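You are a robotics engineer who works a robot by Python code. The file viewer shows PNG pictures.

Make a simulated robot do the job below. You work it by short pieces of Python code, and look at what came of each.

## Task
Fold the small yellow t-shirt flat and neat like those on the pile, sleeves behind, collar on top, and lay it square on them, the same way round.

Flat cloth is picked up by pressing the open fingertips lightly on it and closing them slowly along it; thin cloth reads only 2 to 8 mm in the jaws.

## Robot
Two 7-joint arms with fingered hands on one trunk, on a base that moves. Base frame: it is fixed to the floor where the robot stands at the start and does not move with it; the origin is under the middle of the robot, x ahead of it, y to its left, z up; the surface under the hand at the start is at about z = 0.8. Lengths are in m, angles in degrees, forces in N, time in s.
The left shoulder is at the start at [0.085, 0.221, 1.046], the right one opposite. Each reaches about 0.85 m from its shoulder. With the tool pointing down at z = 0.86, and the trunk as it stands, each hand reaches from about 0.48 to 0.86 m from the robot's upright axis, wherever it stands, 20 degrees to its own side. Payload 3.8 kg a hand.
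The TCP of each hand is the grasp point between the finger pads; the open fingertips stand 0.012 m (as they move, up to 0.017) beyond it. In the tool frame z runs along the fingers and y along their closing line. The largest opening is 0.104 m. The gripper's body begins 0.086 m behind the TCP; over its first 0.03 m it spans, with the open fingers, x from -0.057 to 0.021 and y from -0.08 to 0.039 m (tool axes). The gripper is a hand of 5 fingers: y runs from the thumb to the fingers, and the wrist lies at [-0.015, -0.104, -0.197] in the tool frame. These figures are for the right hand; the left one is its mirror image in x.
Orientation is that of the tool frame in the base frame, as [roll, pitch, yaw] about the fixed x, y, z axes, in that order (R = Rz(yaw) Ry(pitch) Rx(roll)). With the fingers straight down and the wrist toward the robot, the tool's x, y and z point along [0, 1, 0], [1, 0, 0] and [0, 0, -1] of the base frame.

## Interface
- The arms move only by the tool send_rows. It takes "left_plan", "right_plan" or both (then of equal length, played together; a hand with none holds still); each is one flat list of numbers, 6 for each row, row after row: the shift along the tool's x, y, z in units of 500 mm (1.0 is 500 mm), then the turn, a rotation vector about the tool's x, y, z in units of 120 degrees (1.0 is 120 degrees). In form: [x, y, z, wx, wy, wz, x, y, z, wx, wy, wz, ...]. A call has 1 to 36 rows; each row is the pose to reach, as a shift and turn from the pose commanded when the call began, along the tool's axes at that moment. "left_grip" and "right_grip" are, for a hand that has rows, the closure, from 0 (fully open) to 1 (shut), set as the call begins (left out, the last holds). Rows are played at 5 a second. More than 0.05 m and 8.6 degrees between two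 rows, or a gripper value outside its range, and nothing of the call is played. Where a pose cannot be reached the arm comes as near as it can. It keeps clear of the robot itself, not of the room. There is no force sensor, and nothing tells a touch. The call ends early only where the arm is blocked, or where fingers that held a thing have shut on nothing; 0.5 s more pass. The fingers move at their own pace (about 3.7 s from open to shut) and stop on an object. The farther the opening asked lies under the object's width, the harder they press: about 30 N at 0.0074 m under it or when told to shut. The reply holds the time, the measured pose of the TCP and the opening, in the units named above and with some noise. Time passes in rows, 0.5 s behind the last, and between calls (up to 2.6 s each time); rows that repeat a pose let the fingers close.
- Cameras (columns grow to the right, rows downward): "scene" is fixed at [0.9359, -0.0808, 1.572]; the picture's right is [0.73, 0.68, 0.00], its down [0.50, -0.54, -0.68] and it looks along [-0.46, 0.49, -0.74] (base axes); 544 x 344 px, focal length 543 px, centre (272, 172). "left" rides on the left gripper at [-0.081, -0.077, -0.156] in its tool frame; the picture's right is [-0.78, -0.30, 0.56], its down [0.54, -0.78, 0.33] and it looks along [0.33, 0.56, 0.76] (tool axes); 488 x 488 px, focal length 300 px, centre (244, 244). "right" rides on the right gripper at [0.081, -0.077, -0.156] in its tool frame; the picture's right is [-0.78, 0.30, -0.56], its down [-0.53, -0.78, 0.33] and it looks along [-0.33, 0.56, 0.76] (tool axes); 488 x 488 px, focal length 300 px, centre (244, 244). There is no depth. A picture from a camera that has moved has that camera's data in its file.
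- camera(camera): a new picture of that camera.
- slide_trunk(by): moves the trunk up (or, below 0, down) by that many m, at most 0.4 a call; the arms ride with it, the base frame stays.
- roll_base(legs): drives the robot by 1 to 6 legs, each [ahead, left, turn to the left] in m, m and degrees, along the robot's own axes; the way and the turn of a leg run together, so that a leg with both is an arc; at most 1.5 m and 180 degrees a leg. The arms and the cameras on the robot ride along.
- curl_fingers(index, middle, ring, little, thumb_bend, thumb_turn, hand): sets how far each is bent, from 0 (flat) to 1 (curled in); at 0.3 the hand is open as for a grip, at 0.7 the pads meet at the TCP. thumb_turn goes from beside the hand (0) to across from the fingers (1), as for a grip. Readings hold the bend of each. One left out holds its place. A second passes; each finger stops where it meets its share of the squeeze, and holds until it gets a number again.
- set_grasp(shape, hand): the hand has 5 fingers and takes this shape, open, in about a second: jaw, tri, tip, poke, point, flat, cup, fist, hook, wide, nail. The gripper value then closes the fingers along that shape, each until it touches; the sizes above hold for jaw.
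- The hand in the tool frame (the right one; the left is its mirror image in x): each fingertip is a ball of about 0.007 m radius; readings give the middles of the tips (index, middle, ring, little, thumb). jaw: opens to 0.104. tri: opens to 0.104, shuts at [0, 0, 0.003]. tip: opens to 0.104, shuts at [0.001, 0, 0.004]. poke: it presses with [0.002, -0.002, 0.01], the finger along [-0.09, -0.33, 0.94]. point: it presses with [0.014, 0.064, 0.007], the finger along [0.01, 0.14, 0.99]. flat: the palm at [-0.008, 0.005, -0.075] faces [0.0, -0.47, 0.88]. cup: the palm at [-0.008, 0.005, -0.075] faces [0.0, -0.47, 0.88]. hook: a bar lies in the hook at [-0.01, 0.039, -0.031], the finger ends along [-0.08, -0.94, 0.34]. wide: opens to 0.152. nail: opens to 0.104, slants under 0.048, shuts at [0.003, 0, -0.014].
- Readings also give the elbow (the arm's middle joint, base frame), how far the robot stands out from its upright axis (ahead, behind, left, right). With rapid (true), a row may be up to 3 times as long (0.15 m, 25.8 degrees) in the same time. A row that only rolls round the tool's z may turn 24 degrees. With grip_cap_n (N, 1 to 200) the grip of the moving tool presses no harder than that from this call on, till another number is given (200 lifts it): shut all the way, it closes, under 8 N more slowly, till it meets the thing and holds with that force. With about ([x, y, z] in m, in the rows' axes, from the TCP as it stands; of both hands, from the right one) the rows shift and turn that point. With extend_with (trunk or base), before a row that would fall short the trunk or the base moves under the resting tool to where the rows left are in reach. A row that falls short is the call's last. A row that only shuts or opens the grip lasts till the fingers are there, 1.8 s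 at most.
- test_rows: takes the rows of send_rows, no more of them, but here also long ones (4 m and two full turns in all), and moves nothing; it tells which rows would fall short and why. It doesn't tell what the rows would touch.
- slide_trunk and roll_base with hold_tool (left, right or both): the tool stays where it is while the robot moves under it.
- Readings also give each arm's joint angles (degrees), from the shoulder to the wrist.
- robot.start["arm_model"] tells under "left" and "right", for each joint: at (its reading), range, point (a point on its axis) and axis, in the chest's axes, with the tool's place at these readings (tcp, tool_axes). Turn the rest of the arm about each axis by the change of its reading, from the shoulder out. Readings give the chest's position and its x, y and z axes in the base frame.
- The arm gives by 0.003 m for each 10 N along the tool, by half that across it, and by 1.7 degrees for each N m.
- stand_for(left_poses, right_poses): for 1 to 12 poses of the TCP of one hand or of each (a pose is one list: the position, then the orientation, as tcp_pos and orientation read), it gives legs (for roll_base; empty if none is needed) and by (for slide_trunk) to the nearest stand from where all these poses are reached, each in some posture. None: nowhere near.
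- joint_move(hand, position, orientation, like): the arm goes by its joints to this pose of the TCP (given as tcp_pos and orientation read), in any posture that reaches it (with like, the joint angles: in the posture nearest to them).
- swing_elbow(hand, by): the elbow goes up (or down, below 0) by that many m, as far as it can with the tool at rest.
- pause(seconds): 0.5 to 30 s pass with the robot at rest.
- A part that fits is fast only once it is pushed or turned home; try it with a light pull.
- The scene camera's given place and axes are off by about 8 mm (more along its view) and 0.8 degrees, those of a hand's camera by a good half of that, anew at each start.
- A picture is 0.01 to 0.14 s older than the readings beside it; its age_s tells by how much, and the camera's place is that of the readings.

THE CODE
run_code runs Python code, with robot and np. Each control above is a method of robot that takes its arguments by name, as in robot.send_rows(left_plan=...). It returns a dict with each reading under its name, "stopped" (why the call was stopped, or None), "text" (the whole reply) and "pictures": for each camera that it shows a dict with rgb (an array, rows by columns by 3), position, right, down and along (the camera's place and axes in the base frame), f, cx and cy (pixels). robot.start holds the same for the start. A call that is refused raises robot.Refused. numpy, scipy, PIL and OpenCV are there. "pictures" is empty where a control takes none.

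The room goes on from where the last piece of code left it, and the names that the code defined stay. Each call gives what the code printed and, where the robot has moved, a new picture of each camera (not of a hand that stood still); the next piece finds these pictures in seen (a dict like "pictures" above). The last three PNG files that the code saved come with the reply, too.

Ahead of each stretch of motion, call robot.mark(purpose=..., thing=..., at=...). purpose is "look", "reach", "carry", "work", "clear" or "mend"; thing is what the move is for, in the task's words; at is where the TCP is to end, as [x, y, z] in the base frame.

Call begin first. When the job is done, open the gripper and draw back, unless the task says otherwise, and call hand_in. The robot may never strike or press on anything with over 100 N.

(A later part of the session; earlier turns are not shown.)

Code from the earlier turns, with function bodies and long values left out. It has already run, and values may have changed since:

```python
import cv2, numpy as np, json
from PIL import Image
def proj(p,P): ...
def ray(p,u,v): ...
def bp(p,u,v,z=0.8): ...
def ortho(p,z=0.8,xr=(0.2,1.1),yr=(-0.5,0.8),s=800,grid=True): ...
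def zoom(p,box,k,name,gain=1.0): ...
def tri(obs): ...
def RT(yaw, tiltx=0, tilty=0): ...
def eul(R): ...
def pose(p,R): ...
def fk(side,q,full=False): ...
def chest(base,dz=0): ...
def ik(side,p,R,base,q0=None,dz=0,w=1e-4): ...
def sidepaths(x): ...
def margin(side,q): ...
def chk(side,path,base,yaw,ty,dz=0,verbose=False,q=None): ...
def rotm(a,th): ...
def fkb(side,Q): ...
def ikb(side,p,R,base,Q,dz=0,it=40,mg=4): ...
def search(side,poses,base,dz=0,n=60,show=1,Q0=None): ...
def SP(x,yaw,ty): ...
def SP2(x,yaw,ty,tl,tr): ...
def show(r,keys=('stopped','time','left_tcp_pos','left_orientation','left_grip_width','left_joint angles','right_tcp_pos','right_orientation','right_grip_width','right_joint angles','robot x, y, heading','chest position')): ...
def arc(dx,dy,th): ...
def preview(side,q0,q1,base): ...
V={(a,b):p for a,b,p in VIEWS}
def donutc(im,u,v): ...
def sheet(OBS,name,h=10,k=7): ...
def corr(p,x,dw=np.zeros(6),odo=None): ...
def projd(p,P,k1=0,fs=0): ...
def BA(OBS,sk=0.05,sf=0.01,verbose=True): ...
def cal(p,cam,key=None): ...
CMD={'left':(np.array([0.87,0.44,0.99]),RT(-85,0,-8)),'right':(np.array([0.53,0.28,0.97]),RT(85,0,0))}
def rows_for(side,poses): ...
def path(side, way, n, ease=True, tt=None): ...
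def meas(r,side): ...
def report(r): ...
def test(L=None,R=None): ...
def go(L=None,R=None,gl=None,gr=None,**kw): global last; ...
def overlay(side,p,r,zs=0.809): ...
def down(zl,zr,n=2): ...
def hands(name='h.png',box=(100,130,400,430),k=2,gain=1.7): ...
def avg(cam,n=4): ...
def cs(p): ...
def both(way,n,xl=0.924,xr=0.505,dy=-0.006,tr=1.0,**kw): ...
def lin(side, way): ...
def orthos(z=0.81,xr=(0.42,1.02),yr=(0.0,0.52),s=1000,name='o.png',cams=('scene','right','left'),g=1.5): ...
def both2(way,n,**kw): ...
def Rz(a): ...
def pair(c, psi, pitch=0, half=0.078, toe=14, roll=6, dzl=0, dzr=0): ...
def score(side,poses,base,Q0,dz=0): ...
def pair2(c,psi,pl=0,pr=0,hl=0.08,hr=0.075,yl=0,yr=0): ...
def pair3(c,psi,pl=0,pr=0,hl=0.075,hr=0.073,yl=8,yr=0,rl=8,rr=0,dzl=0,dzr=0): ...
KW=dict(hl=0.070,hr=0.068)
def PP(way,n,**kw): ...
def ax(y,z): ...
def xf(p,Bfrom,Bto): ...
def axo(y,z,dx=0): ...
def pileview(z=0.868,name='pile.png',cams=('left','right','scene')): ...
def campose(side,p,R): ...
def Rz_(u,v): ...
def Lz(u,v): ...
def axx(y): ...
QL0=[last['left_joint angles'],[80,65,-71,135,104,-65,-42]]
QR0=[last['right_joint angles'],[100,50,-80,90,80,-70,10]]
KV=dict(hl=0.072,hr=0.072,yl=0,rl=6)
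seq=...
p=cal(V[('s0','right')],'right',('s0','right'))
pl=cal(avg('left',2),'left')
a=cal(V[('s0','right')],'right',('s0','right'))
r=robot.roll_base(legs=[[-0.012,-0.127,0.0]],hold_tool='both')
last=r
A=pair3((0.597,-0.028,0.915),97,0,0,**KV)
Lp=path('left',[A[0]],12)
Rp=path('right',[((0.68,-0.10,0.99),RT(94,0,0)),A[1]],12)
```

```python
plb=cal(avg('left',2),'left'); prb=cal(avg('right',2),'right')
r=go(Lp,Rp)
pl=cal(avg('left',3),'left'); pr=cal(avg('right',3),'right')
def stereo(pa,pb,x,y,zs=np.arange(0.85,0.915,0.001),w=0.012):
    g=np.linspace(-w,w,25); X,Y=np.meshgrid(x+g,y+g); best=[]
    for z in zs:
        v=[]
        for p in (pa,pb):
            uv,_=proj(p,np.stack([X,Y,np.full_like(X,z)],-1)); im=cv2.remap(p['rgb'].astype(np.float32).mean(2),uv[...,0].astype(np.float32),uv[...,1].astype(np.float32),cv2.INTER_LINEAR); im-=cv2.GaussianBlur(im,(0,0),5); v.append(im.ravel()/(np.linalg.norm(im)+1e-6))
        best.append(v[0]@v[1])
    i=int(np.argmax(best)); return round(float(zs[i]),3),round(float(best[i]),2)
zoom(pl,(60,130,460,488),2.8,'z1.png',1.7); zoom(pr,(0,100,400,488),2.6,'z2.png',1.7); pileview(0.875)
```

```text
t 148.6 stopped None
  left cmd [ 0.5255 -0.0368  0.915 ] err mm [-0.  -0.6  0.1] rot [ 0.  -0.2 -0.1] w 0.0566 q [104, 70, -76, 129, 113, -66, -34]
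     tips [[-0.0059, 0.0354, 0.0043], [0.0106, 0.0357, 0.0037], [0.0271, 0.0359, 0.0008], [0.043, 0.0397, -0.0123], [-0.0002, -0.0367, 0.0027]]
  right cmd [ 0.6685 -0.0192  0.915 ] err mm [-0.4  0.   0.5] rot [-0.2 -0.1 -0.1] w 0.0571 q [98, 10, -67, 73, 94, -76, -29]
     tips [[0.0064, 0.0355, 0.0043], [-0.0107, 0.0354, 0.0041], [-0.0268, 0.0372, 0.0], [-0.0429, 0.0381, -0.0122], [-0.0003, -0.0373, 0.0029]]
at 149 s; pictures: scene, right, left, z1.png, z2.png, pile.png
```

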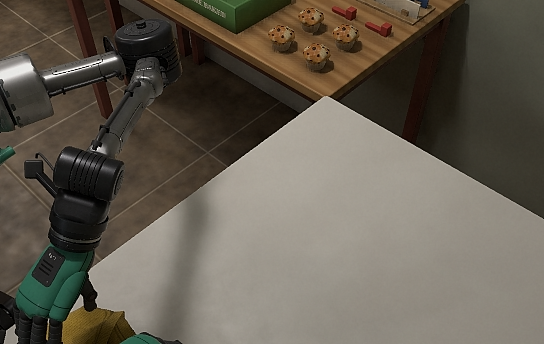

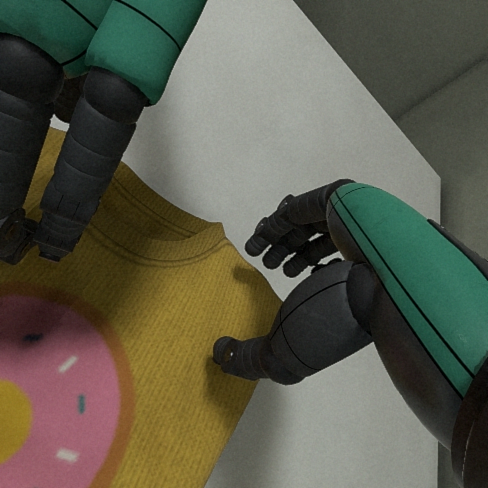

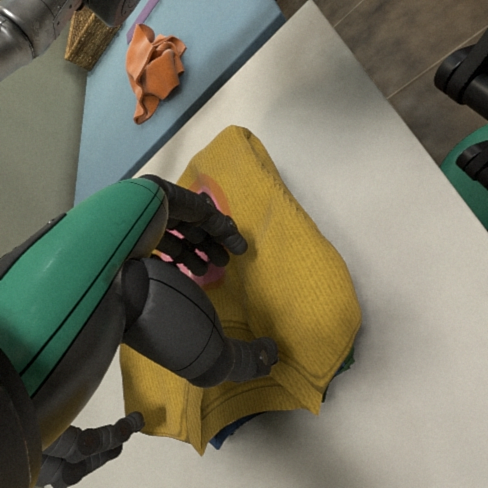

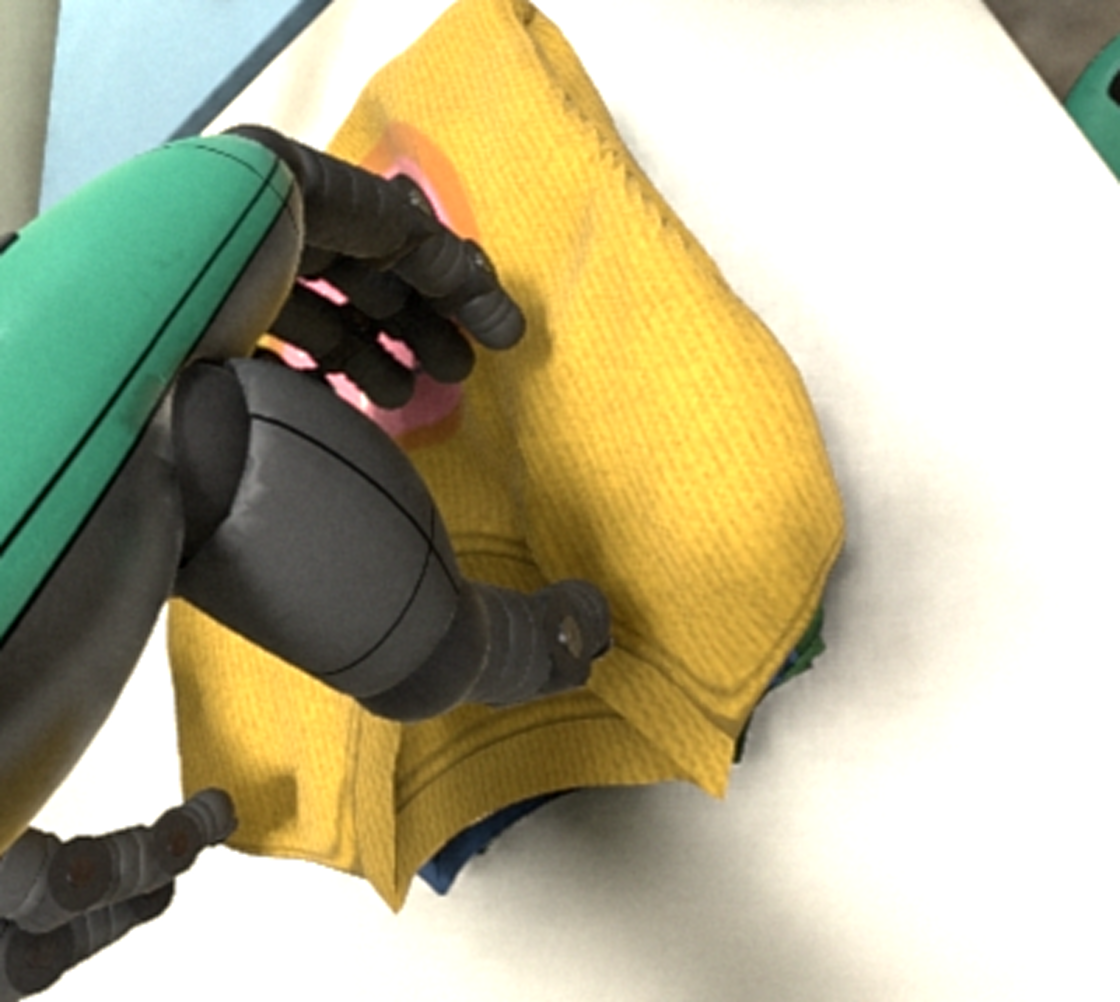

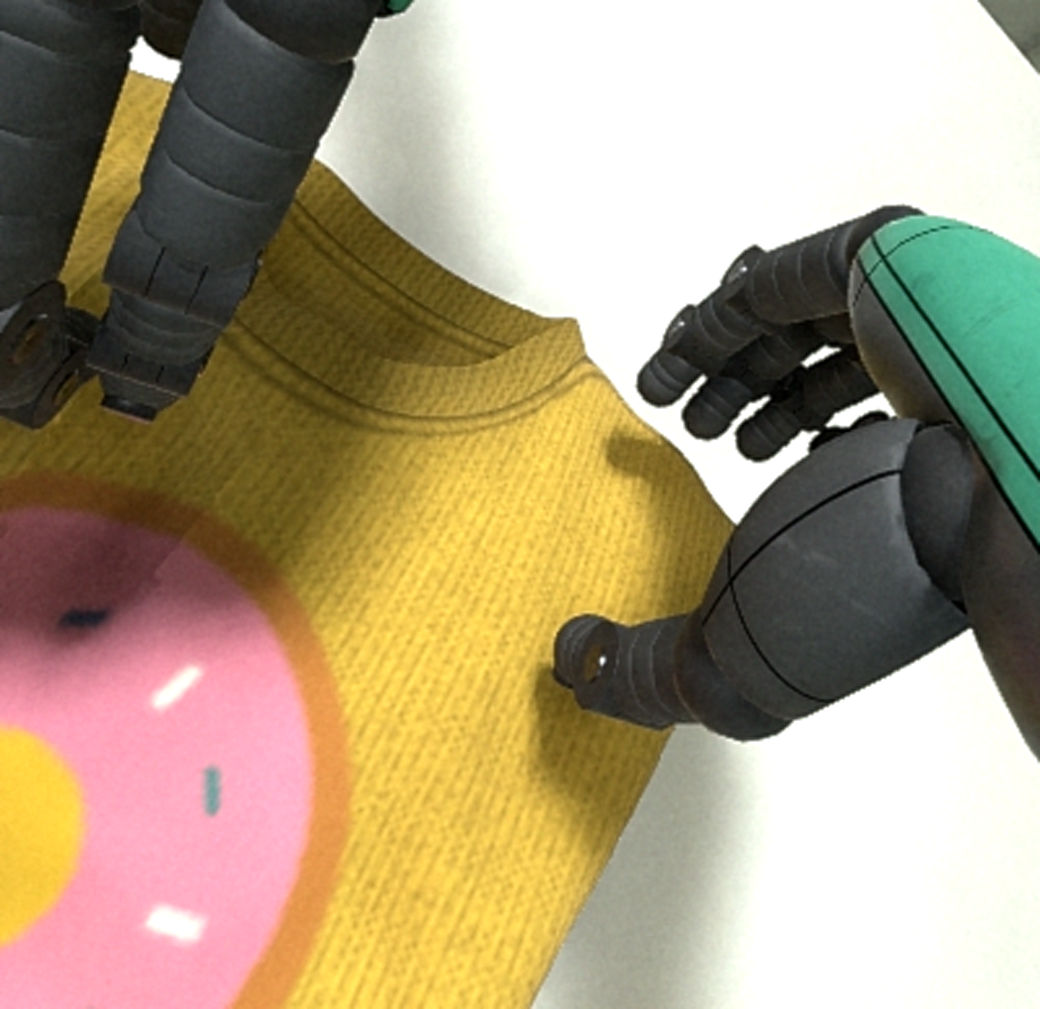

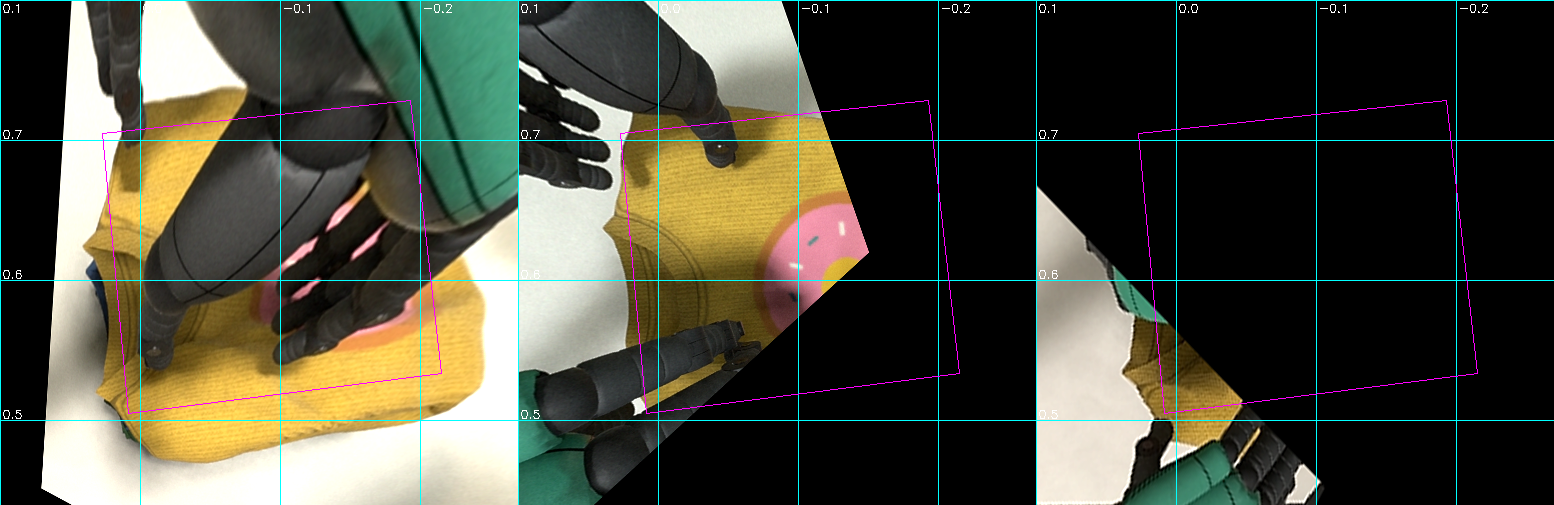

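```python
RLv=CMD['left'][1]; RRv=CMD['right'][1]
Lp=lin('left',[(4,(0.525,-0.038,0.881),RLv)]); Rp=lin('right',[(4,(0.667,-0.031,0.878),RRv)])
r=go(Lp,Rp)
Lp=lin('left',[(10,(0.528,-0.060,0.880),RLv),(2,(0.528,-0.060,0.880),RLv)]); Rp=lin('right',[(10,(0.670,-0.053,0.878),RRv),(2,(0.670,-0.053,0.878),RRv)])
if r['stopped'] is None:
    r=go(Lp,Rp,1.0,1.0); ps=hands(box=(60,150,420,488),k=2,gain=1.8)
```

```text
t 149.9 stopped None
  left cmd [ 0.525 -0.038  0.881] err mm [-0.8 -0.4  0.3] rot [-0.1 -0.2 -0.1] w 0.0563 q [100, 70, -78, 130, 109, -62, -36]
     tips [[-0.0059, 0.0354, 0.0043], [0.0106, 0.0357, 0.0037], [0.0271, 0.0359, 0.0008], [0.043, 0.0397, -0.0123], [-0.0002, -0.0367, 0.0027]]
  right cmd [ 0.667 -0.031  0.878] err mm [-0.9  0.6  3.9] rot [-0.2 -0.3 -0.1] w 0.0563 q [95, 14, -70, 77, 93, -72, -30]
     tips [[0.0064, 0.0355, 0.0043], [-0.0107, 0.0354, 0.0041], [-0.0268, 0.0372, 0.0], [-0.0429, 0.0381, -0.0122], [-0.0011, -0.0362, 0.0031]]
t 153.1 stopped None
  left cmd [ 0.528 -0.06   0.88 ] err mm [-0.7 -0.7  1.2] rot [ 0.  -0.3 -0.1] w 0.0 q [101, 66, -79, 130, 106, -61, -31]
     tips [[-0.0067, 0.0041, 0.0053], [0.0102, 0.0032, 0.004], [0.0271, -0.0003, 0.0006], [0.0431, 0.0023, -0.0124], [0.0011, -0.009, 0.0047]]
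  right cmd [ 0.67  -0.053  0.878] err mm [-1.7  1.7  4.5] rot [ 0.1 -0.3  0. ] w 0.0006 q [94, 17, -68, 80, 94, -73, -31]
     tips [[0.0038, 0.0067, 0.0051], [-0.0134, 0.0054, 0.0042], [-0.0278, 0.0024, 0.0011], [-0.0435, 0.0021, -0.0118], [-0.0001, -0.0151, 0.0031]]
at 154 s; pictures: scene, right, left, h.png
```

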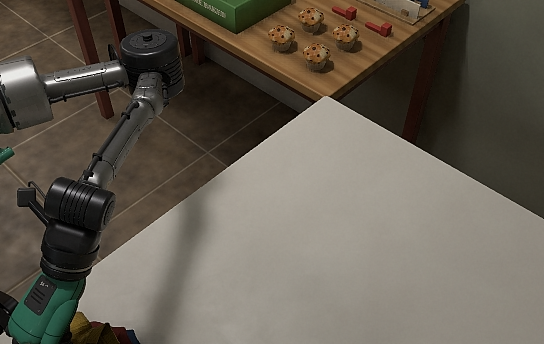

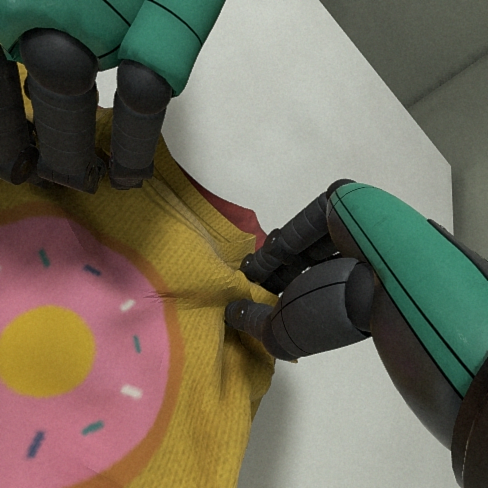

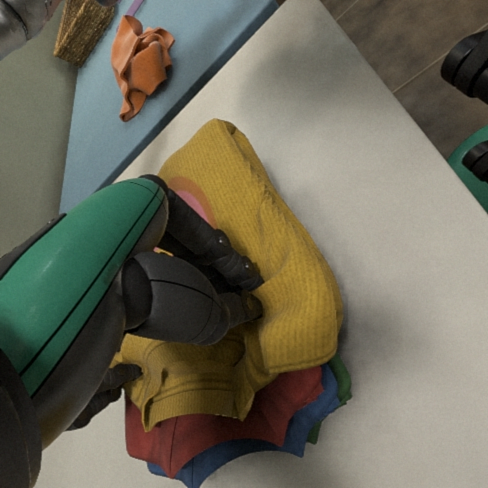

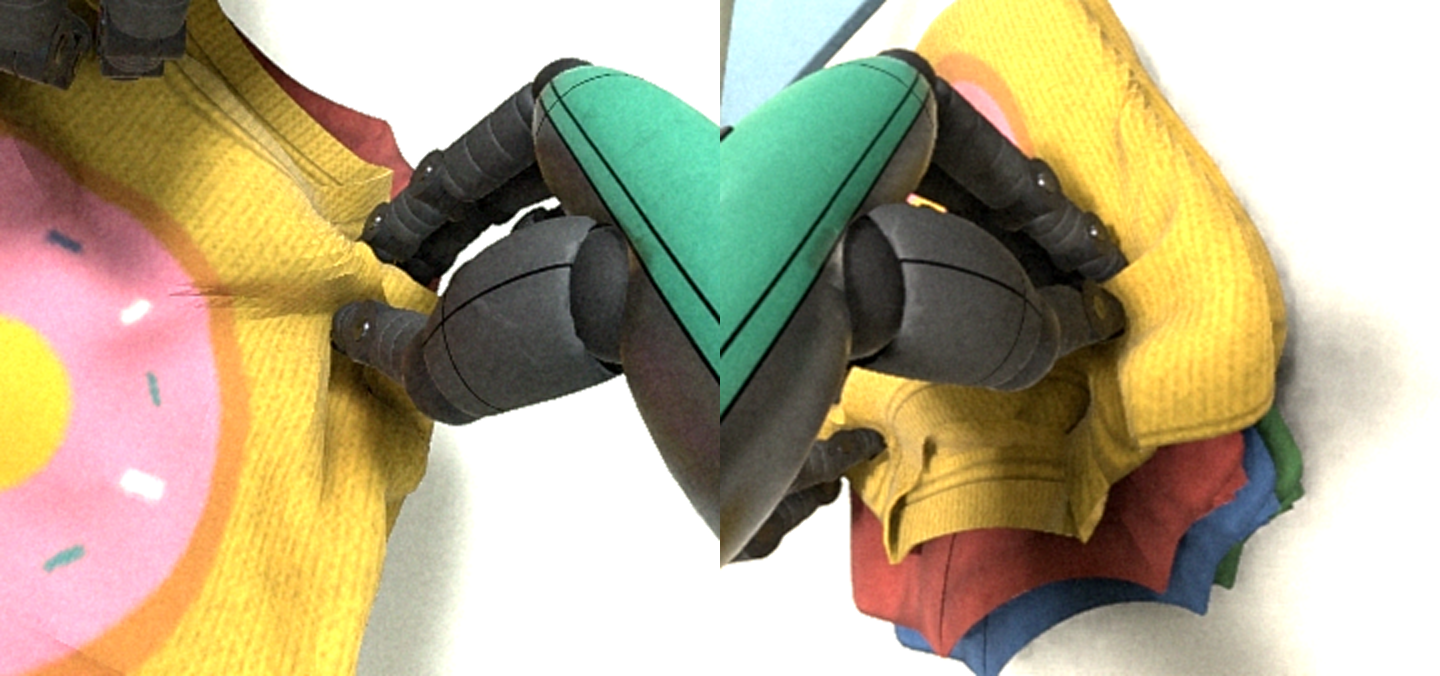

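```python
Lp=path('left',[((0.530,-0.066,0.925),RLv)],5); Rp=path('right',[((0.672,-0.058,0.925),RRv)],5)
r=go(Lp,Rp); ps=hands(box=(40,130,420,488),k=2,gain=1.9)
s_=cs(avg('scene',2)); zoom(s_,(0,240,200,344),5,'z3.png',2.4)
```

```text
t 155.5 stopped None
  left cmd [ 0.53  -0.066  0.925] err mm [ 0.1 -0.5  0.6] rot [ 0.1 -0.2 -0.1] w 0.0 q [106, 64, -76, 128, 110, -65, -29]
     tips [[-0.0076, 0.005, 0.0044], [0.0111, 0.0031, 0.0035], [0.0271, -0.0003, 0.0006], [0.0431, 0.0023, -0.0124], [0.0002, -0.0074, 0.0043]]
  right cmd [ 0.672 -0.058  0.925] err mm [-0.5 -0.7  0.4] rot [-0.1 -0.1 -0.1] w 0.0 q [97, 17, -66, 79, 96, -78, -30]
     tips [[0.0073, 0.0063, 0.0055], [-0.011, 0.0051, 0.006], [-0.0267, 0.0004, 0.0001], [-0.0435, 0.0021, -0.0118], [0.0023, -0.0139, 0.0025]]
at 156 s; pictures: scene, right, left, h.png, z3.png
```

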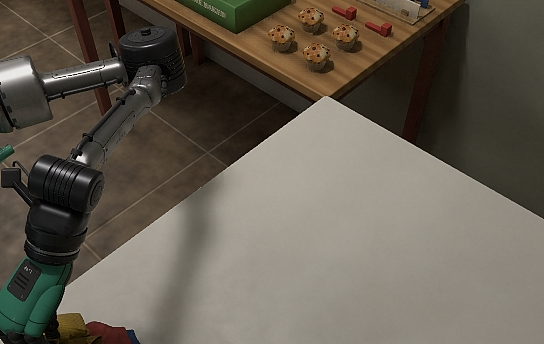

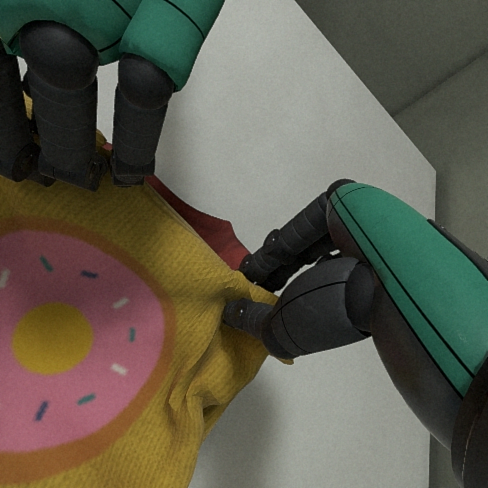

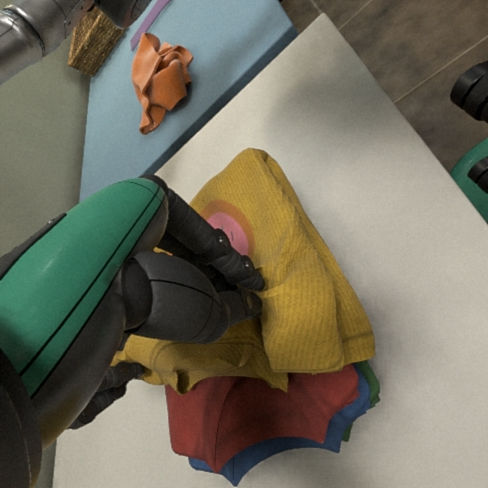

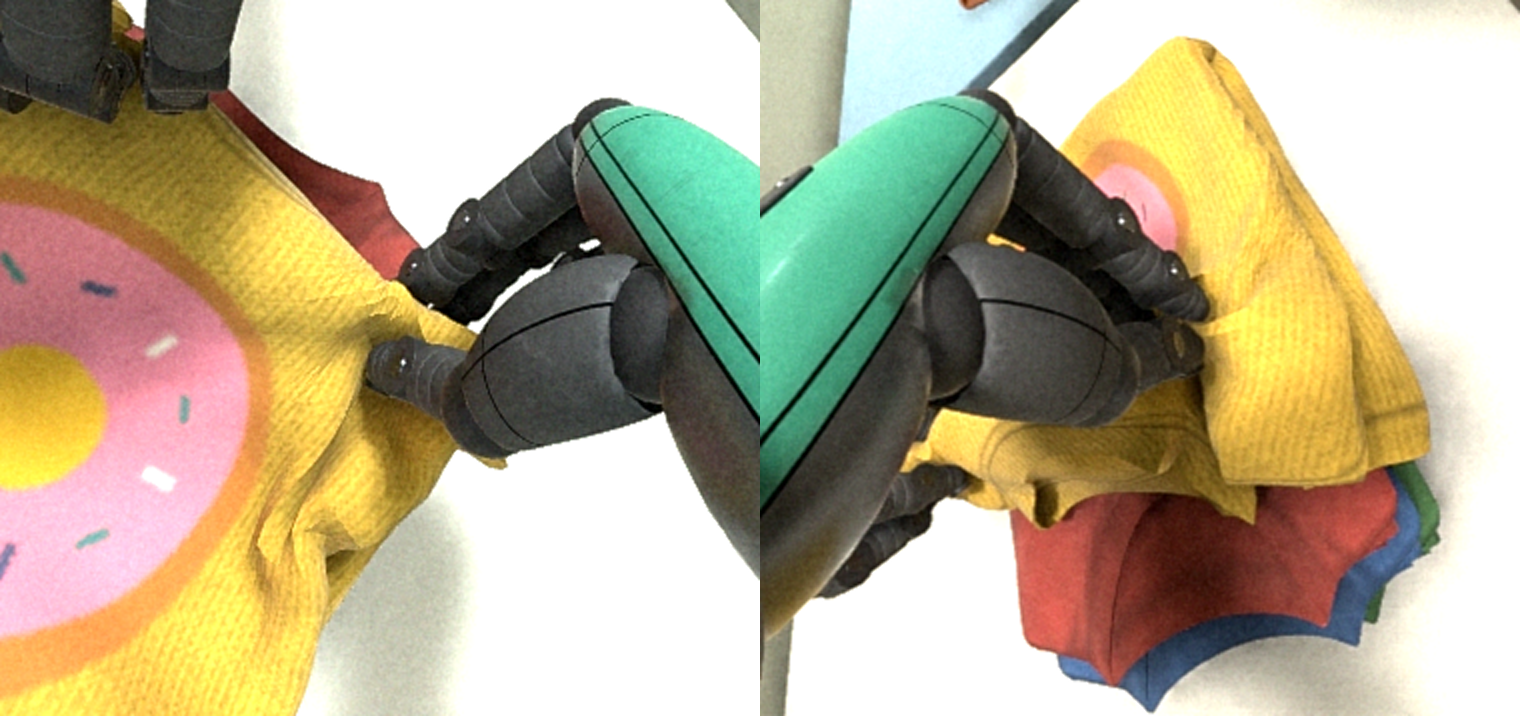

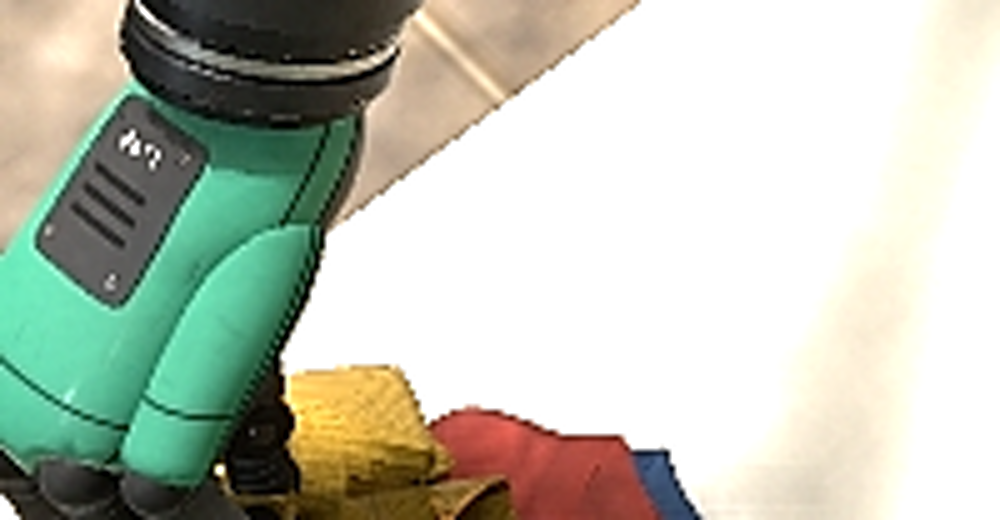

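```python
import inspect
print(CMD)
print(KW, KV)
from PIL import Image
for c in ['left','right','scene']:
    p=robot.camera(camera=c)['pictures'][c]
    im=Image.fromarray(p['rgb']); im=im.resize((im.width*2,im.height*2),Image.LANCZOS); im.save(f'/tmp/v_{c}.png')
```

```text
{'left': (array([ 0.53 , -0.066,  0.925]), array([[ 9.87108880e-01,  1.21869343e-01,  1.03749324e-01],
       [ 1.21201730e-01, -9.92546152e-01,  1.27388152e-02],
       [ 1.04528463e-01,  1.21430643e-17, -9.94521895e-01]])), 'right': (array([ 0.672, -0.058,  0.925]), array([[-0.99254615, -0.12186934,  0.        ],
       [-0.12186934,  0.99254615,  0.        ],
       [-0.        ,  0.        , -1.        ]]))}
{'hl': 0.07, 'hr': 0.068} {'hl': 0.072, 'hr': 0.072, 'yl': 0, 'rl': 6}
at 156 s; pictures: v_left.png, v_right.png, v_scene.png
```

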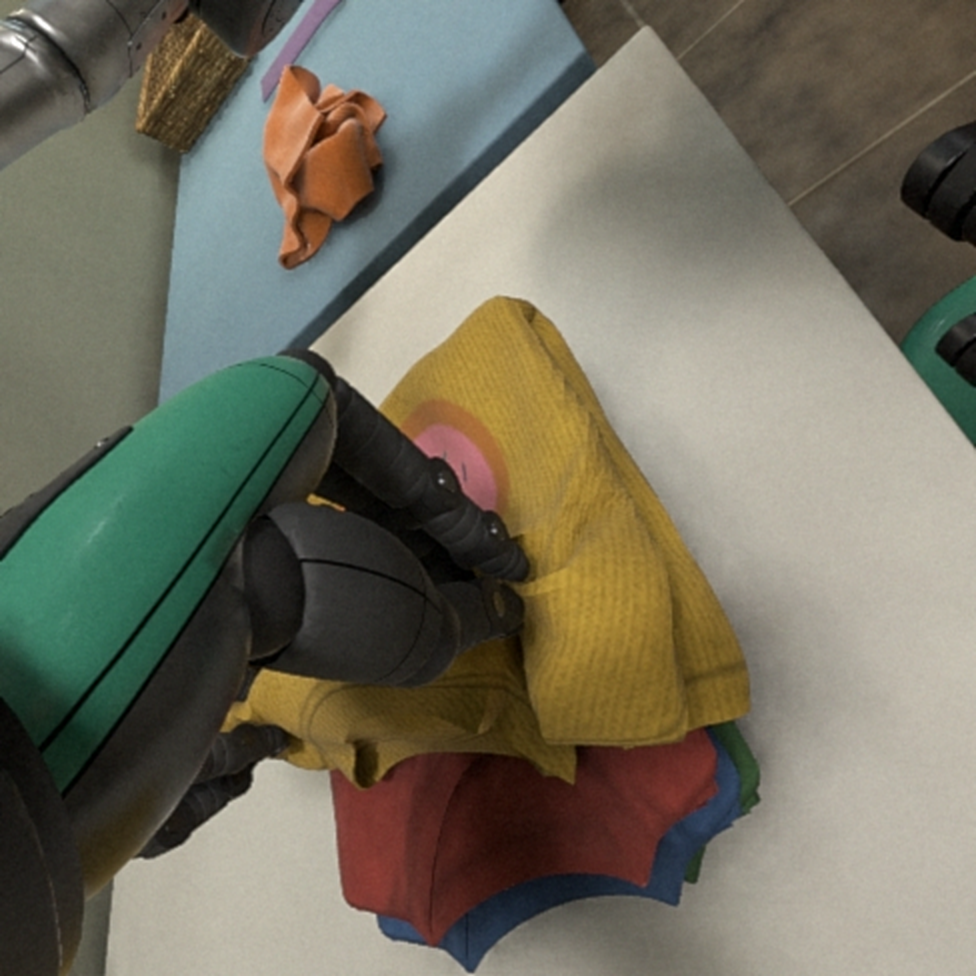

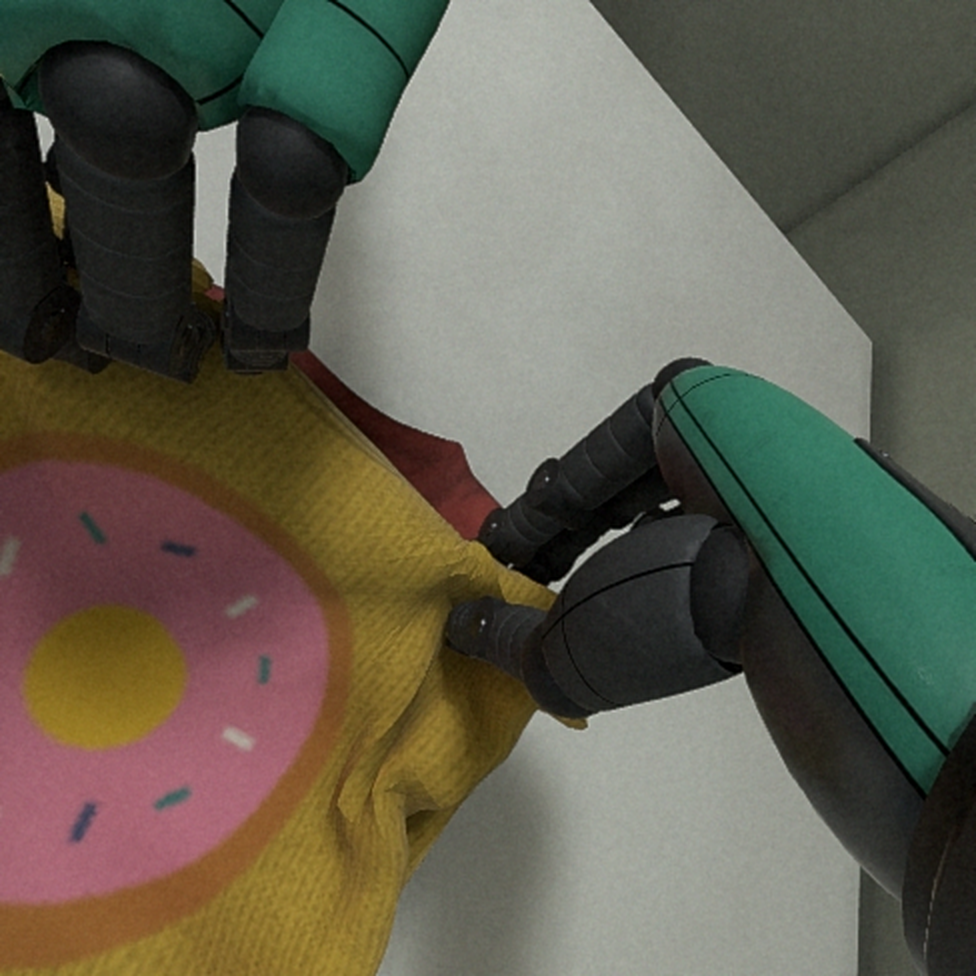

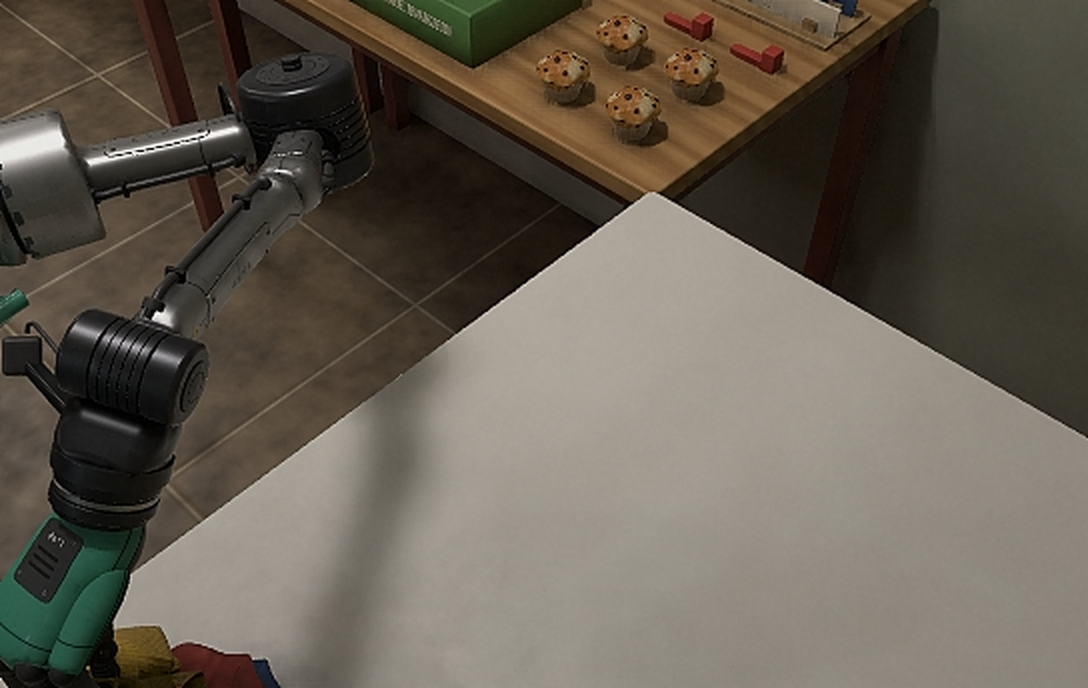

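```python
p=avg('left',6); zoom(p,(90,290,400,488),4,'a.png',1.8)
p=avg('right',6); zoom(p,(90,120,330,488),3,'b.png',1.7)
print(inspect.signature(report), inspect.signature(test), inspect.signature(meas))
print(last['text'][:2500])
```

```text
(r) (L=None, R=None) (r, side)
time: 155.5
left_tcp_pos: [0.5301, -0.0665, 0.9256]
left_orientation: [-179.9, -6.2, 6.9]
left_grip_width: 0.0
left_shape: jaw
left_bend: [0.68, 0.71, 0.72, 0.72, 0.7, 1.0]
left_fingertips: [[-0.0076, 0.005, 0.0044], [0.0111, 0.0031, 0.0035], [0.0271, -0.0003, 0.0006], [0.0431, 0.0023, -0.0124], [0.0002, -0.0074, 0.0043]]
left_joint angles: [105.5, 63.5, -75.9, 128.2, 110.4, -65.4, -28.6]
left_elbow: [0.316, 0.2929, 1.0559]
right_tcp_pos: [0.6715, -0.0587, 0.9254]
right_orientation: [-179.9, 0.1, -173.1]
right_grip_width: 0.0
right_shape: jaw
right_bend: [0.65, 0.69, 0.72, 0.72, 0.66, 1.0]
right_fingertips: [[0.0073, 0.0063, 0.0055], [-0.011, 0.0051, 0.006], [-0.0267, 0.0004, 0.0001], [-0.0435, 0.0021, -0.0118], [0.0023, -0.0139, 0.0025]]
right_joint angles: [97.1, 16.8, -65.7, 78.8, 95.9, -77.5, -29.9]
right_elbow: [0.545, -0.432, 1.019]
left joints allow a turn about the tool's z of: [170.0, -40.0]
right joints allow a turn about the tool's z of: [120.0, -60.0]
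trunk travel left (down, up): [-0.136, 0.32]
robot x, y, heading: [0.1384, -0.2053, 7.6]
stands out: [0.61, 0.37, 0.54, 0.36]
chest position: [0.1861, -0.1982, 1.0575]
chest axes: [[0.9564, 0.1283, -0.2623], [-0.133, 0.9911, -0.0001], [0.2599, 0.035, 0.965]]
at 156 s; pictures: a.png, b.png
```

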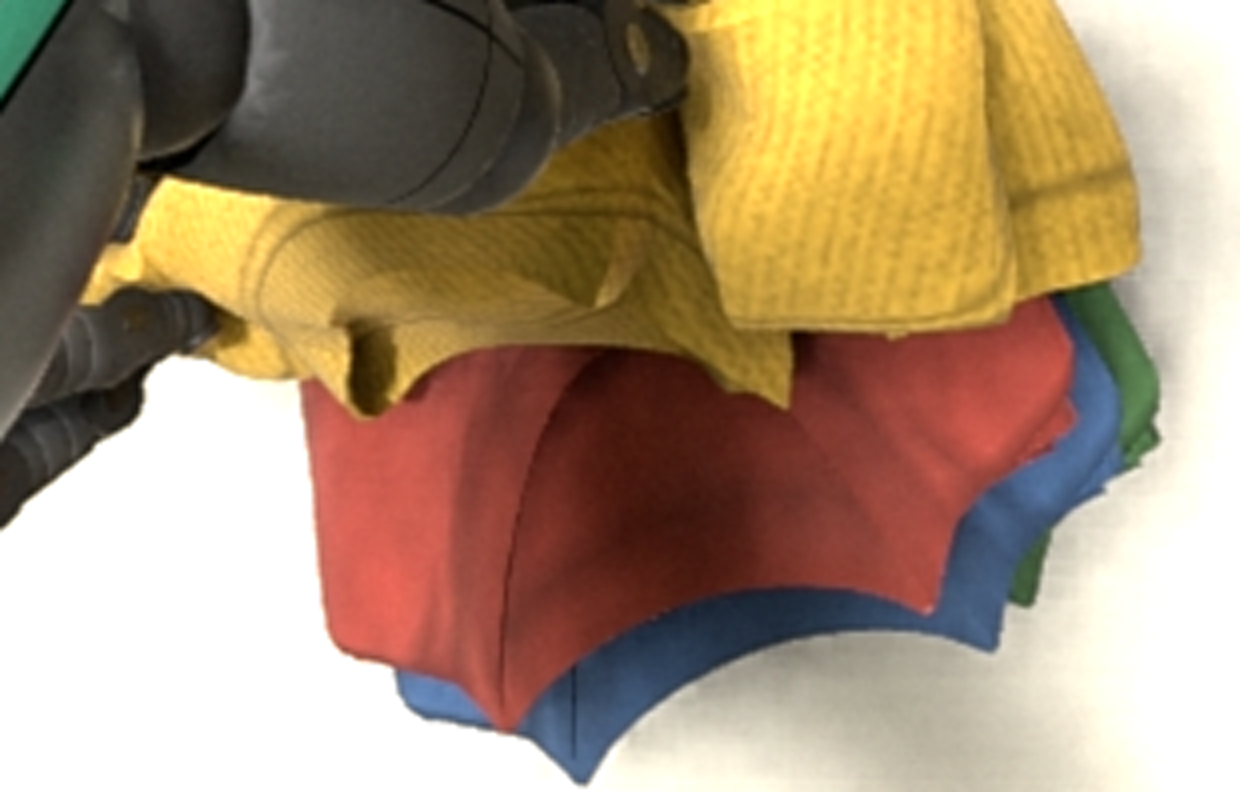

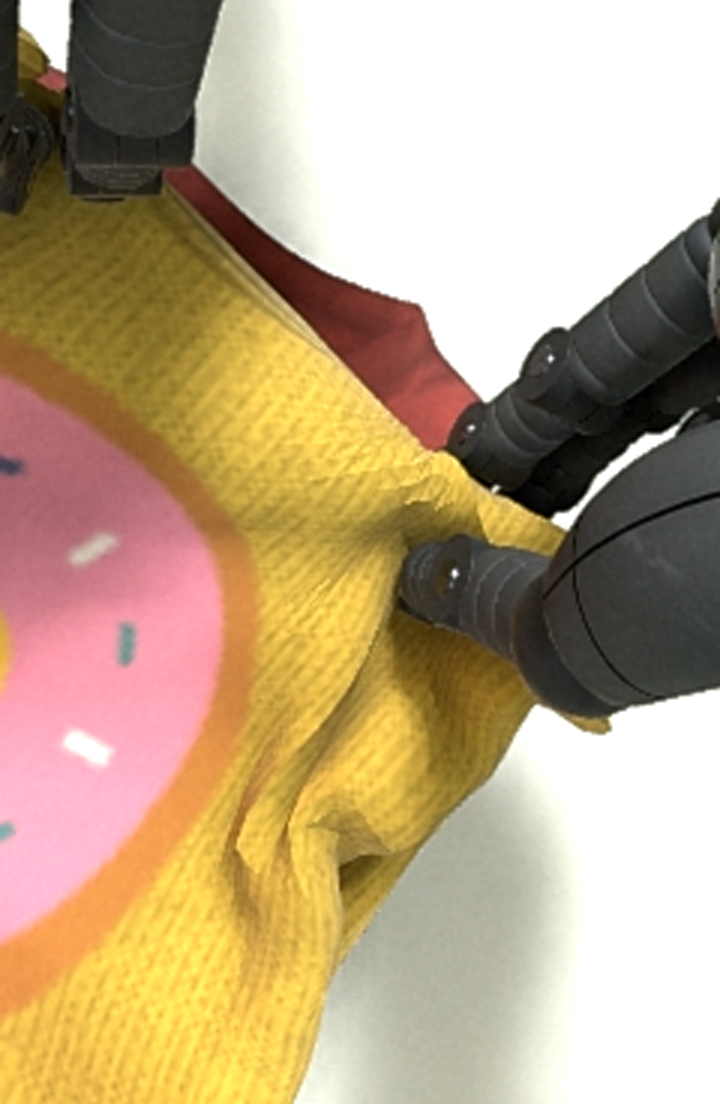

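```python
pl=cal(avg('left',2),'left')
for name,(u,v) in dict(far_red_edge=(303,385),mid=(560,345),hemcorner=(1138,268),hem_in=(1015,300),collar_far=(370,415),red_far_corner=(330,640),red_tip=(508,728),red_tip2=(932,610)).items():
    print(name,[np.round(bp(pl,90+u/4,290+v/4,z),3) for z in (0.853,0.865)])
print(pl['position'])
```

```text
far_red_edge [array([ 0.708, -0.051,  0.853]), array([ 0.692, -0.049,  0.865])]
mid [array([ 0.617, -0.04 ,  0.853]), array([ 0.606, -0.038,  0.865])]
hemcorner [array([ 0.489, -0.021,  0.853]), array([ 0.486, -0.02 ,  0.865])]
hem_in [array([ 0.512, -0.022,  0.853]), array([ 0.507, -0.021,  0.865])]
collar_far [array([ 0.682, -0.039,  0.853]), array([ 0.668, -0.037,  0.865])]
red_far_corner [array([0.704, 0.006, 0.853]), array([0.688, 0.005, 0.865])]
red_tip [array([0.648, 0.028, 0.853]), array([0.636, 0.026, 0.865])]
red_tip2 [array([0.544, 0.02 , 0.853]), array([0.538, 0.019, 0.865])]
[ 0.42421578 -0.00159509  1.0710725 ]
at 156 s; pictures: none, as the robot has not moved
```

```python
print(axx(-0.08))
L,R=PP([((0.604,-0.078,0.972),97,-22,-15,KV)],6)
t=test(L,R); print(t['text'][:300])
if 'every row' in t['text']:
    robot.mark(purpose='mend',thing='turn back the top half of the yellow t-shirt to tuck its sleeves in',at=[0.60,-0.078,0.972])
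    go(L,R)
    p=avg('left',4); zoom(p,(60,200,440,488),3,'a.png',1.8)
```

```text
0.6143935608301645
every row is in reach
left fingertips at the last pose, as now bent (base frame): [[0.527, -0.095, 0.968], [0.544, -0.09, 0.97], [0.559, -0.083, 0.975], [0.573, -0.078, 0.988], [0.532, -0.082, 0.966]]
right fingertips at the last pose, as now bent (base frame): [[0.667, -0.065, 0.966], [0.686, -0.065, 0.965], [0.702, -0.066, 0.972], [0.717, -0.059, 0.983], [0.675, -0.084, 0.973]]
every row is in reach
left fingertips at the last pose, as now bent (base frame): [[0.527, -0.095, 0.968], [0.544, -0.09, 0.97], [0.559, -0.083, 0.975], [0.573, -0.078, 0.988], [0.532, -0.082, 0.966]]
right fingertips at the last pose, as now bent (base frame): [[0.667, -0.065, 0.966], [0.686, -0.06
t 157.6 stopped None
  left cmd [ 0.5325 -0.0868  0.972 ] err mm [0.1 0.2 0. ] rot [-0.1 -0.2 -0.2] w 0.0 q [97, 72, -68, 129, 128, -51, -42]
     tips [[-0.0076, 0.005, 0.0044], [0.0111, 0.0031, 0.0035], [0.0262, -0.0007, -0.0001], [0.0431, 0.0023, -0.0124], [0.0, -0.0065, 0.003]]
  right cmd [ 0.6755 -0.0692  0.972 ] err mm [-0.1 -0.1 -0.1] rot [-0.2 -0.1  0.1] w 0.0 q [108, 8, -69, 67, 95, -92, -29]
     tips [[0.0073, 0.0063, 0.0055], [-0.0108, 0.0041, 0.006], [-0.0268, -0.0006, 0.0001], [-0.0435, 0.0021, -0.0118], [0.0028, -0.0149, 0.004]]
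at 158 s; pictures: scene, right, left, a.png
```

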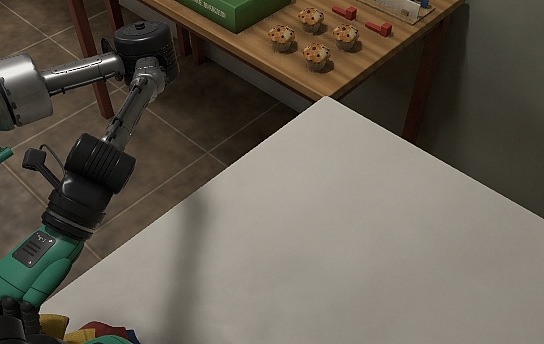

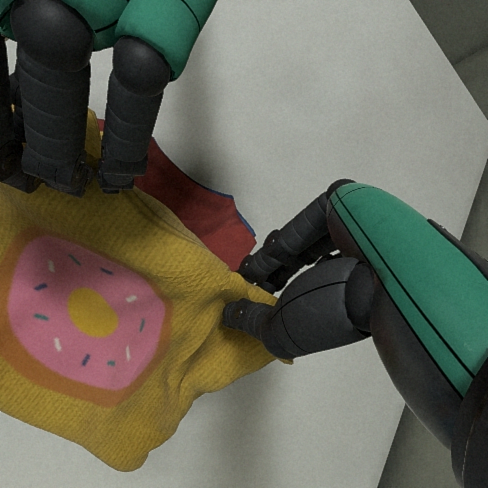

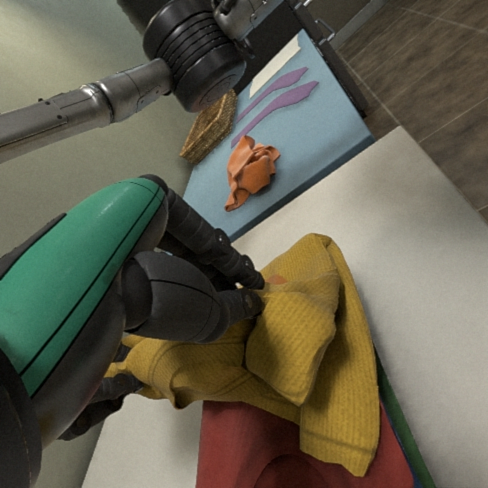

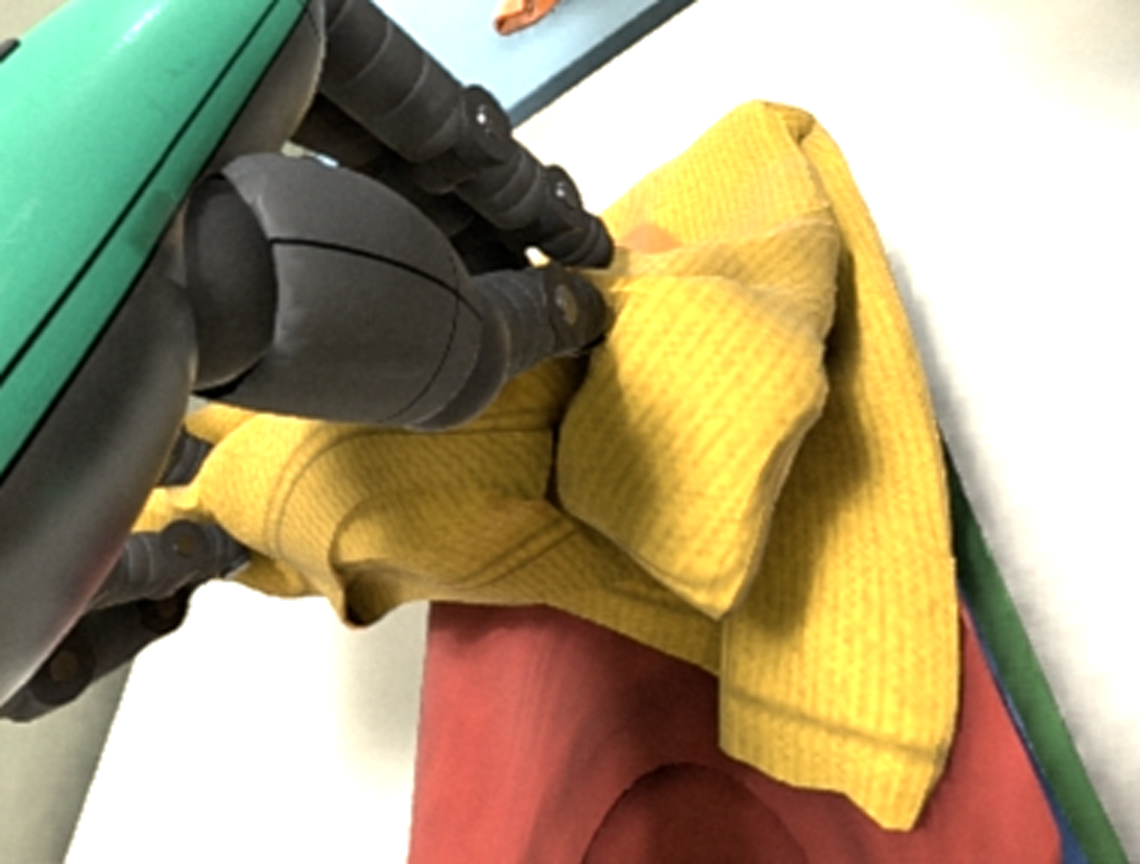

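```python
pr=cal(avg('right',3),'right'); pl=cal(avg('left',3),'left')
for name,(u,v) in dict(far_fold=(130,470),fold_mid=(20,422),far_edge=(190,395),redcorner=(256,237),redtip=(233,197),redtip2=(152,137)).items():
    print(name,[np.round(bp(pr,u,v,z),3) for z in (0.853,0.868)])
for name,(u,v) in dict(near_fold=(315,234),hemc=(363,476),hem_in=(300,448),hem2=(300,424),hem3=(240,402),rededge=(203,402),rededge2=(196,486),rednear=(382,405),rednear2=(412,484)).items():
    print(name,[np.round(bp(pl,u,v,z),3) for z in (0.853,0.868)])
pileview(0.862,cams=('left','right'))
```

```text
far_fold [array([ 0.725, -0.221,  0.853]), array([ 0.719, -0.216,  0.868])]
fold_mid [array([ 0.629, -0.225,  0.853]), array([ 0.627, -0.22 ,  0.868])]
far_edge [array([ 0.735, -0.149,  0.853]), array([ 0.728, -0.147,  0.868])]
redcorner [array([0.701, 0.018, 0.853]), array([0.696, 0.011, 0.868])]
redtip [array([0.653, 0.035, 0.853]), array([0.65 , 0.027, 0.868])]
redtip2 [array([0.554, 0.022, 0.853]), array([0.556, 0.015, 0.868])]
near_fold [array([ 0.54 , -0.257,  0.853]), array([ 0.532, -0.238,  0.868])]
hemc [array([ 0.537, -0.017,  0.853]), array([ 0.529, -0.014,  0.868])]
hem_in [array([ 0.585, -0.038,  0.853]), array([ 0.574, -0.034,  0.868])]
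hem2 [array([ 0.583, -0.054,  0.853]), array([ 0.572, -0.049,  0.868])]
hem3 [array([ 0.655, -0.086,  0.853]), array([ 0.639, -0.078,  0.868])]
rededge [array([ 0.716, -0.099,  0.853]), array([ 0.696, -0.09 ,  0.868])]
rededge2 [array([ 0.708, -0.022,  0.853]), array([ 0.689, -0.019,  0.868])]
rednear [array([ 0.512, -0.055,  0.853]), array([ 0.506, -0.049,  0.868])]
rednear2 [array([ 0.507, -0.011,  0.853]), array([ 0.501, -0.008,  0.868])]
at 158 s; pictures: pile.png
```

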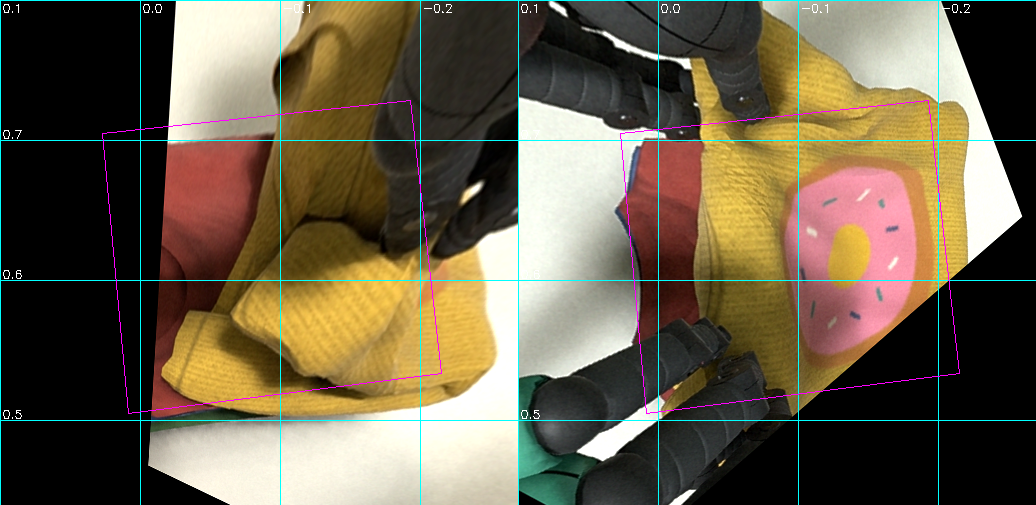

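```python
Ll=pair3((0.6,-0.05,0.93),97,-15,0,**KV)[0][1]
L=path('left',[((0.531,-0.068,0.95),Ll),((0.530,-0.056,0.922),Ll)],9)
R=path('right',[((0.674,-0.048,0.935),RRv),((0.673,-0.036,0.888),RRv)],9)
t=test(L,R)
if 'every row' in t['text']:
    robot.mark(purpose='mend',thing='lay the far side of the yellow t-shirt back to free its hem',at=[0.673,-0.036,0.888])
    go(L,R)
    p=avg('left',4); zoom(p,(60,200,440,488),3,'a.png',1.8)
    p=avg('right',4); zoom(p,(60,150,400,488),3,'b.png',1.8)
    pileview(0.875,cams=('left','right'))
```

```text
every row is in reach
left fingertips at the last pose, as now bent (base frame): [[0.524, -0.063, 0.918], [0.541, -0.059, 0.92], [0.556, -0.051, 0.924], [0.571, -0.049, 0.938], [0.529, -0.05, 0.917]]
right fingertips at the last pose, as now bent (base frame): [[0.665, -0.03, 0.883], [0.683, -0.031, 0.882], [0.7, -0.034, 0.888], [0.715, -0.029, 0.9], [0.672, -0.051, 0.884]]
t 160.1 stopped None
  left cmd [ 0.53  -0.056  0.922] err mm [ 0.3 -0.1  0.1] rot [-0.2 -0.1 -0.2] w 0.0 q [96, 75, -73, 129, 123, -53, -46]
     tips [[-0.0076, 0.005, 0.0044], [0.0111, 0.0031, 0.0035], [0.0262, -0.0007, -0.0001], [0.0431, 0.0023, -0.0124], [0.0, -0.0065, 0.003]]
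  right cmd [ 0.673 -0.036  0.888] err mm [-0.6 -0.4  1.3] rot [-0.1 -0.   0.1] w 0.0 q [94, 14, -68, 76, 94, -74, -31]
     tips [[0.0073, 0.0063, 0.0055], [-0.0115, 0.0053, 0.0054], [-0.0268, -0.0006, 0.0001], [-0.0435, 0.0021, -0.0118], [0.0018, -0.0137, 0.0035]]
at 160 s; pictures: scene, right, left, a.png, b.png, pile.png
```

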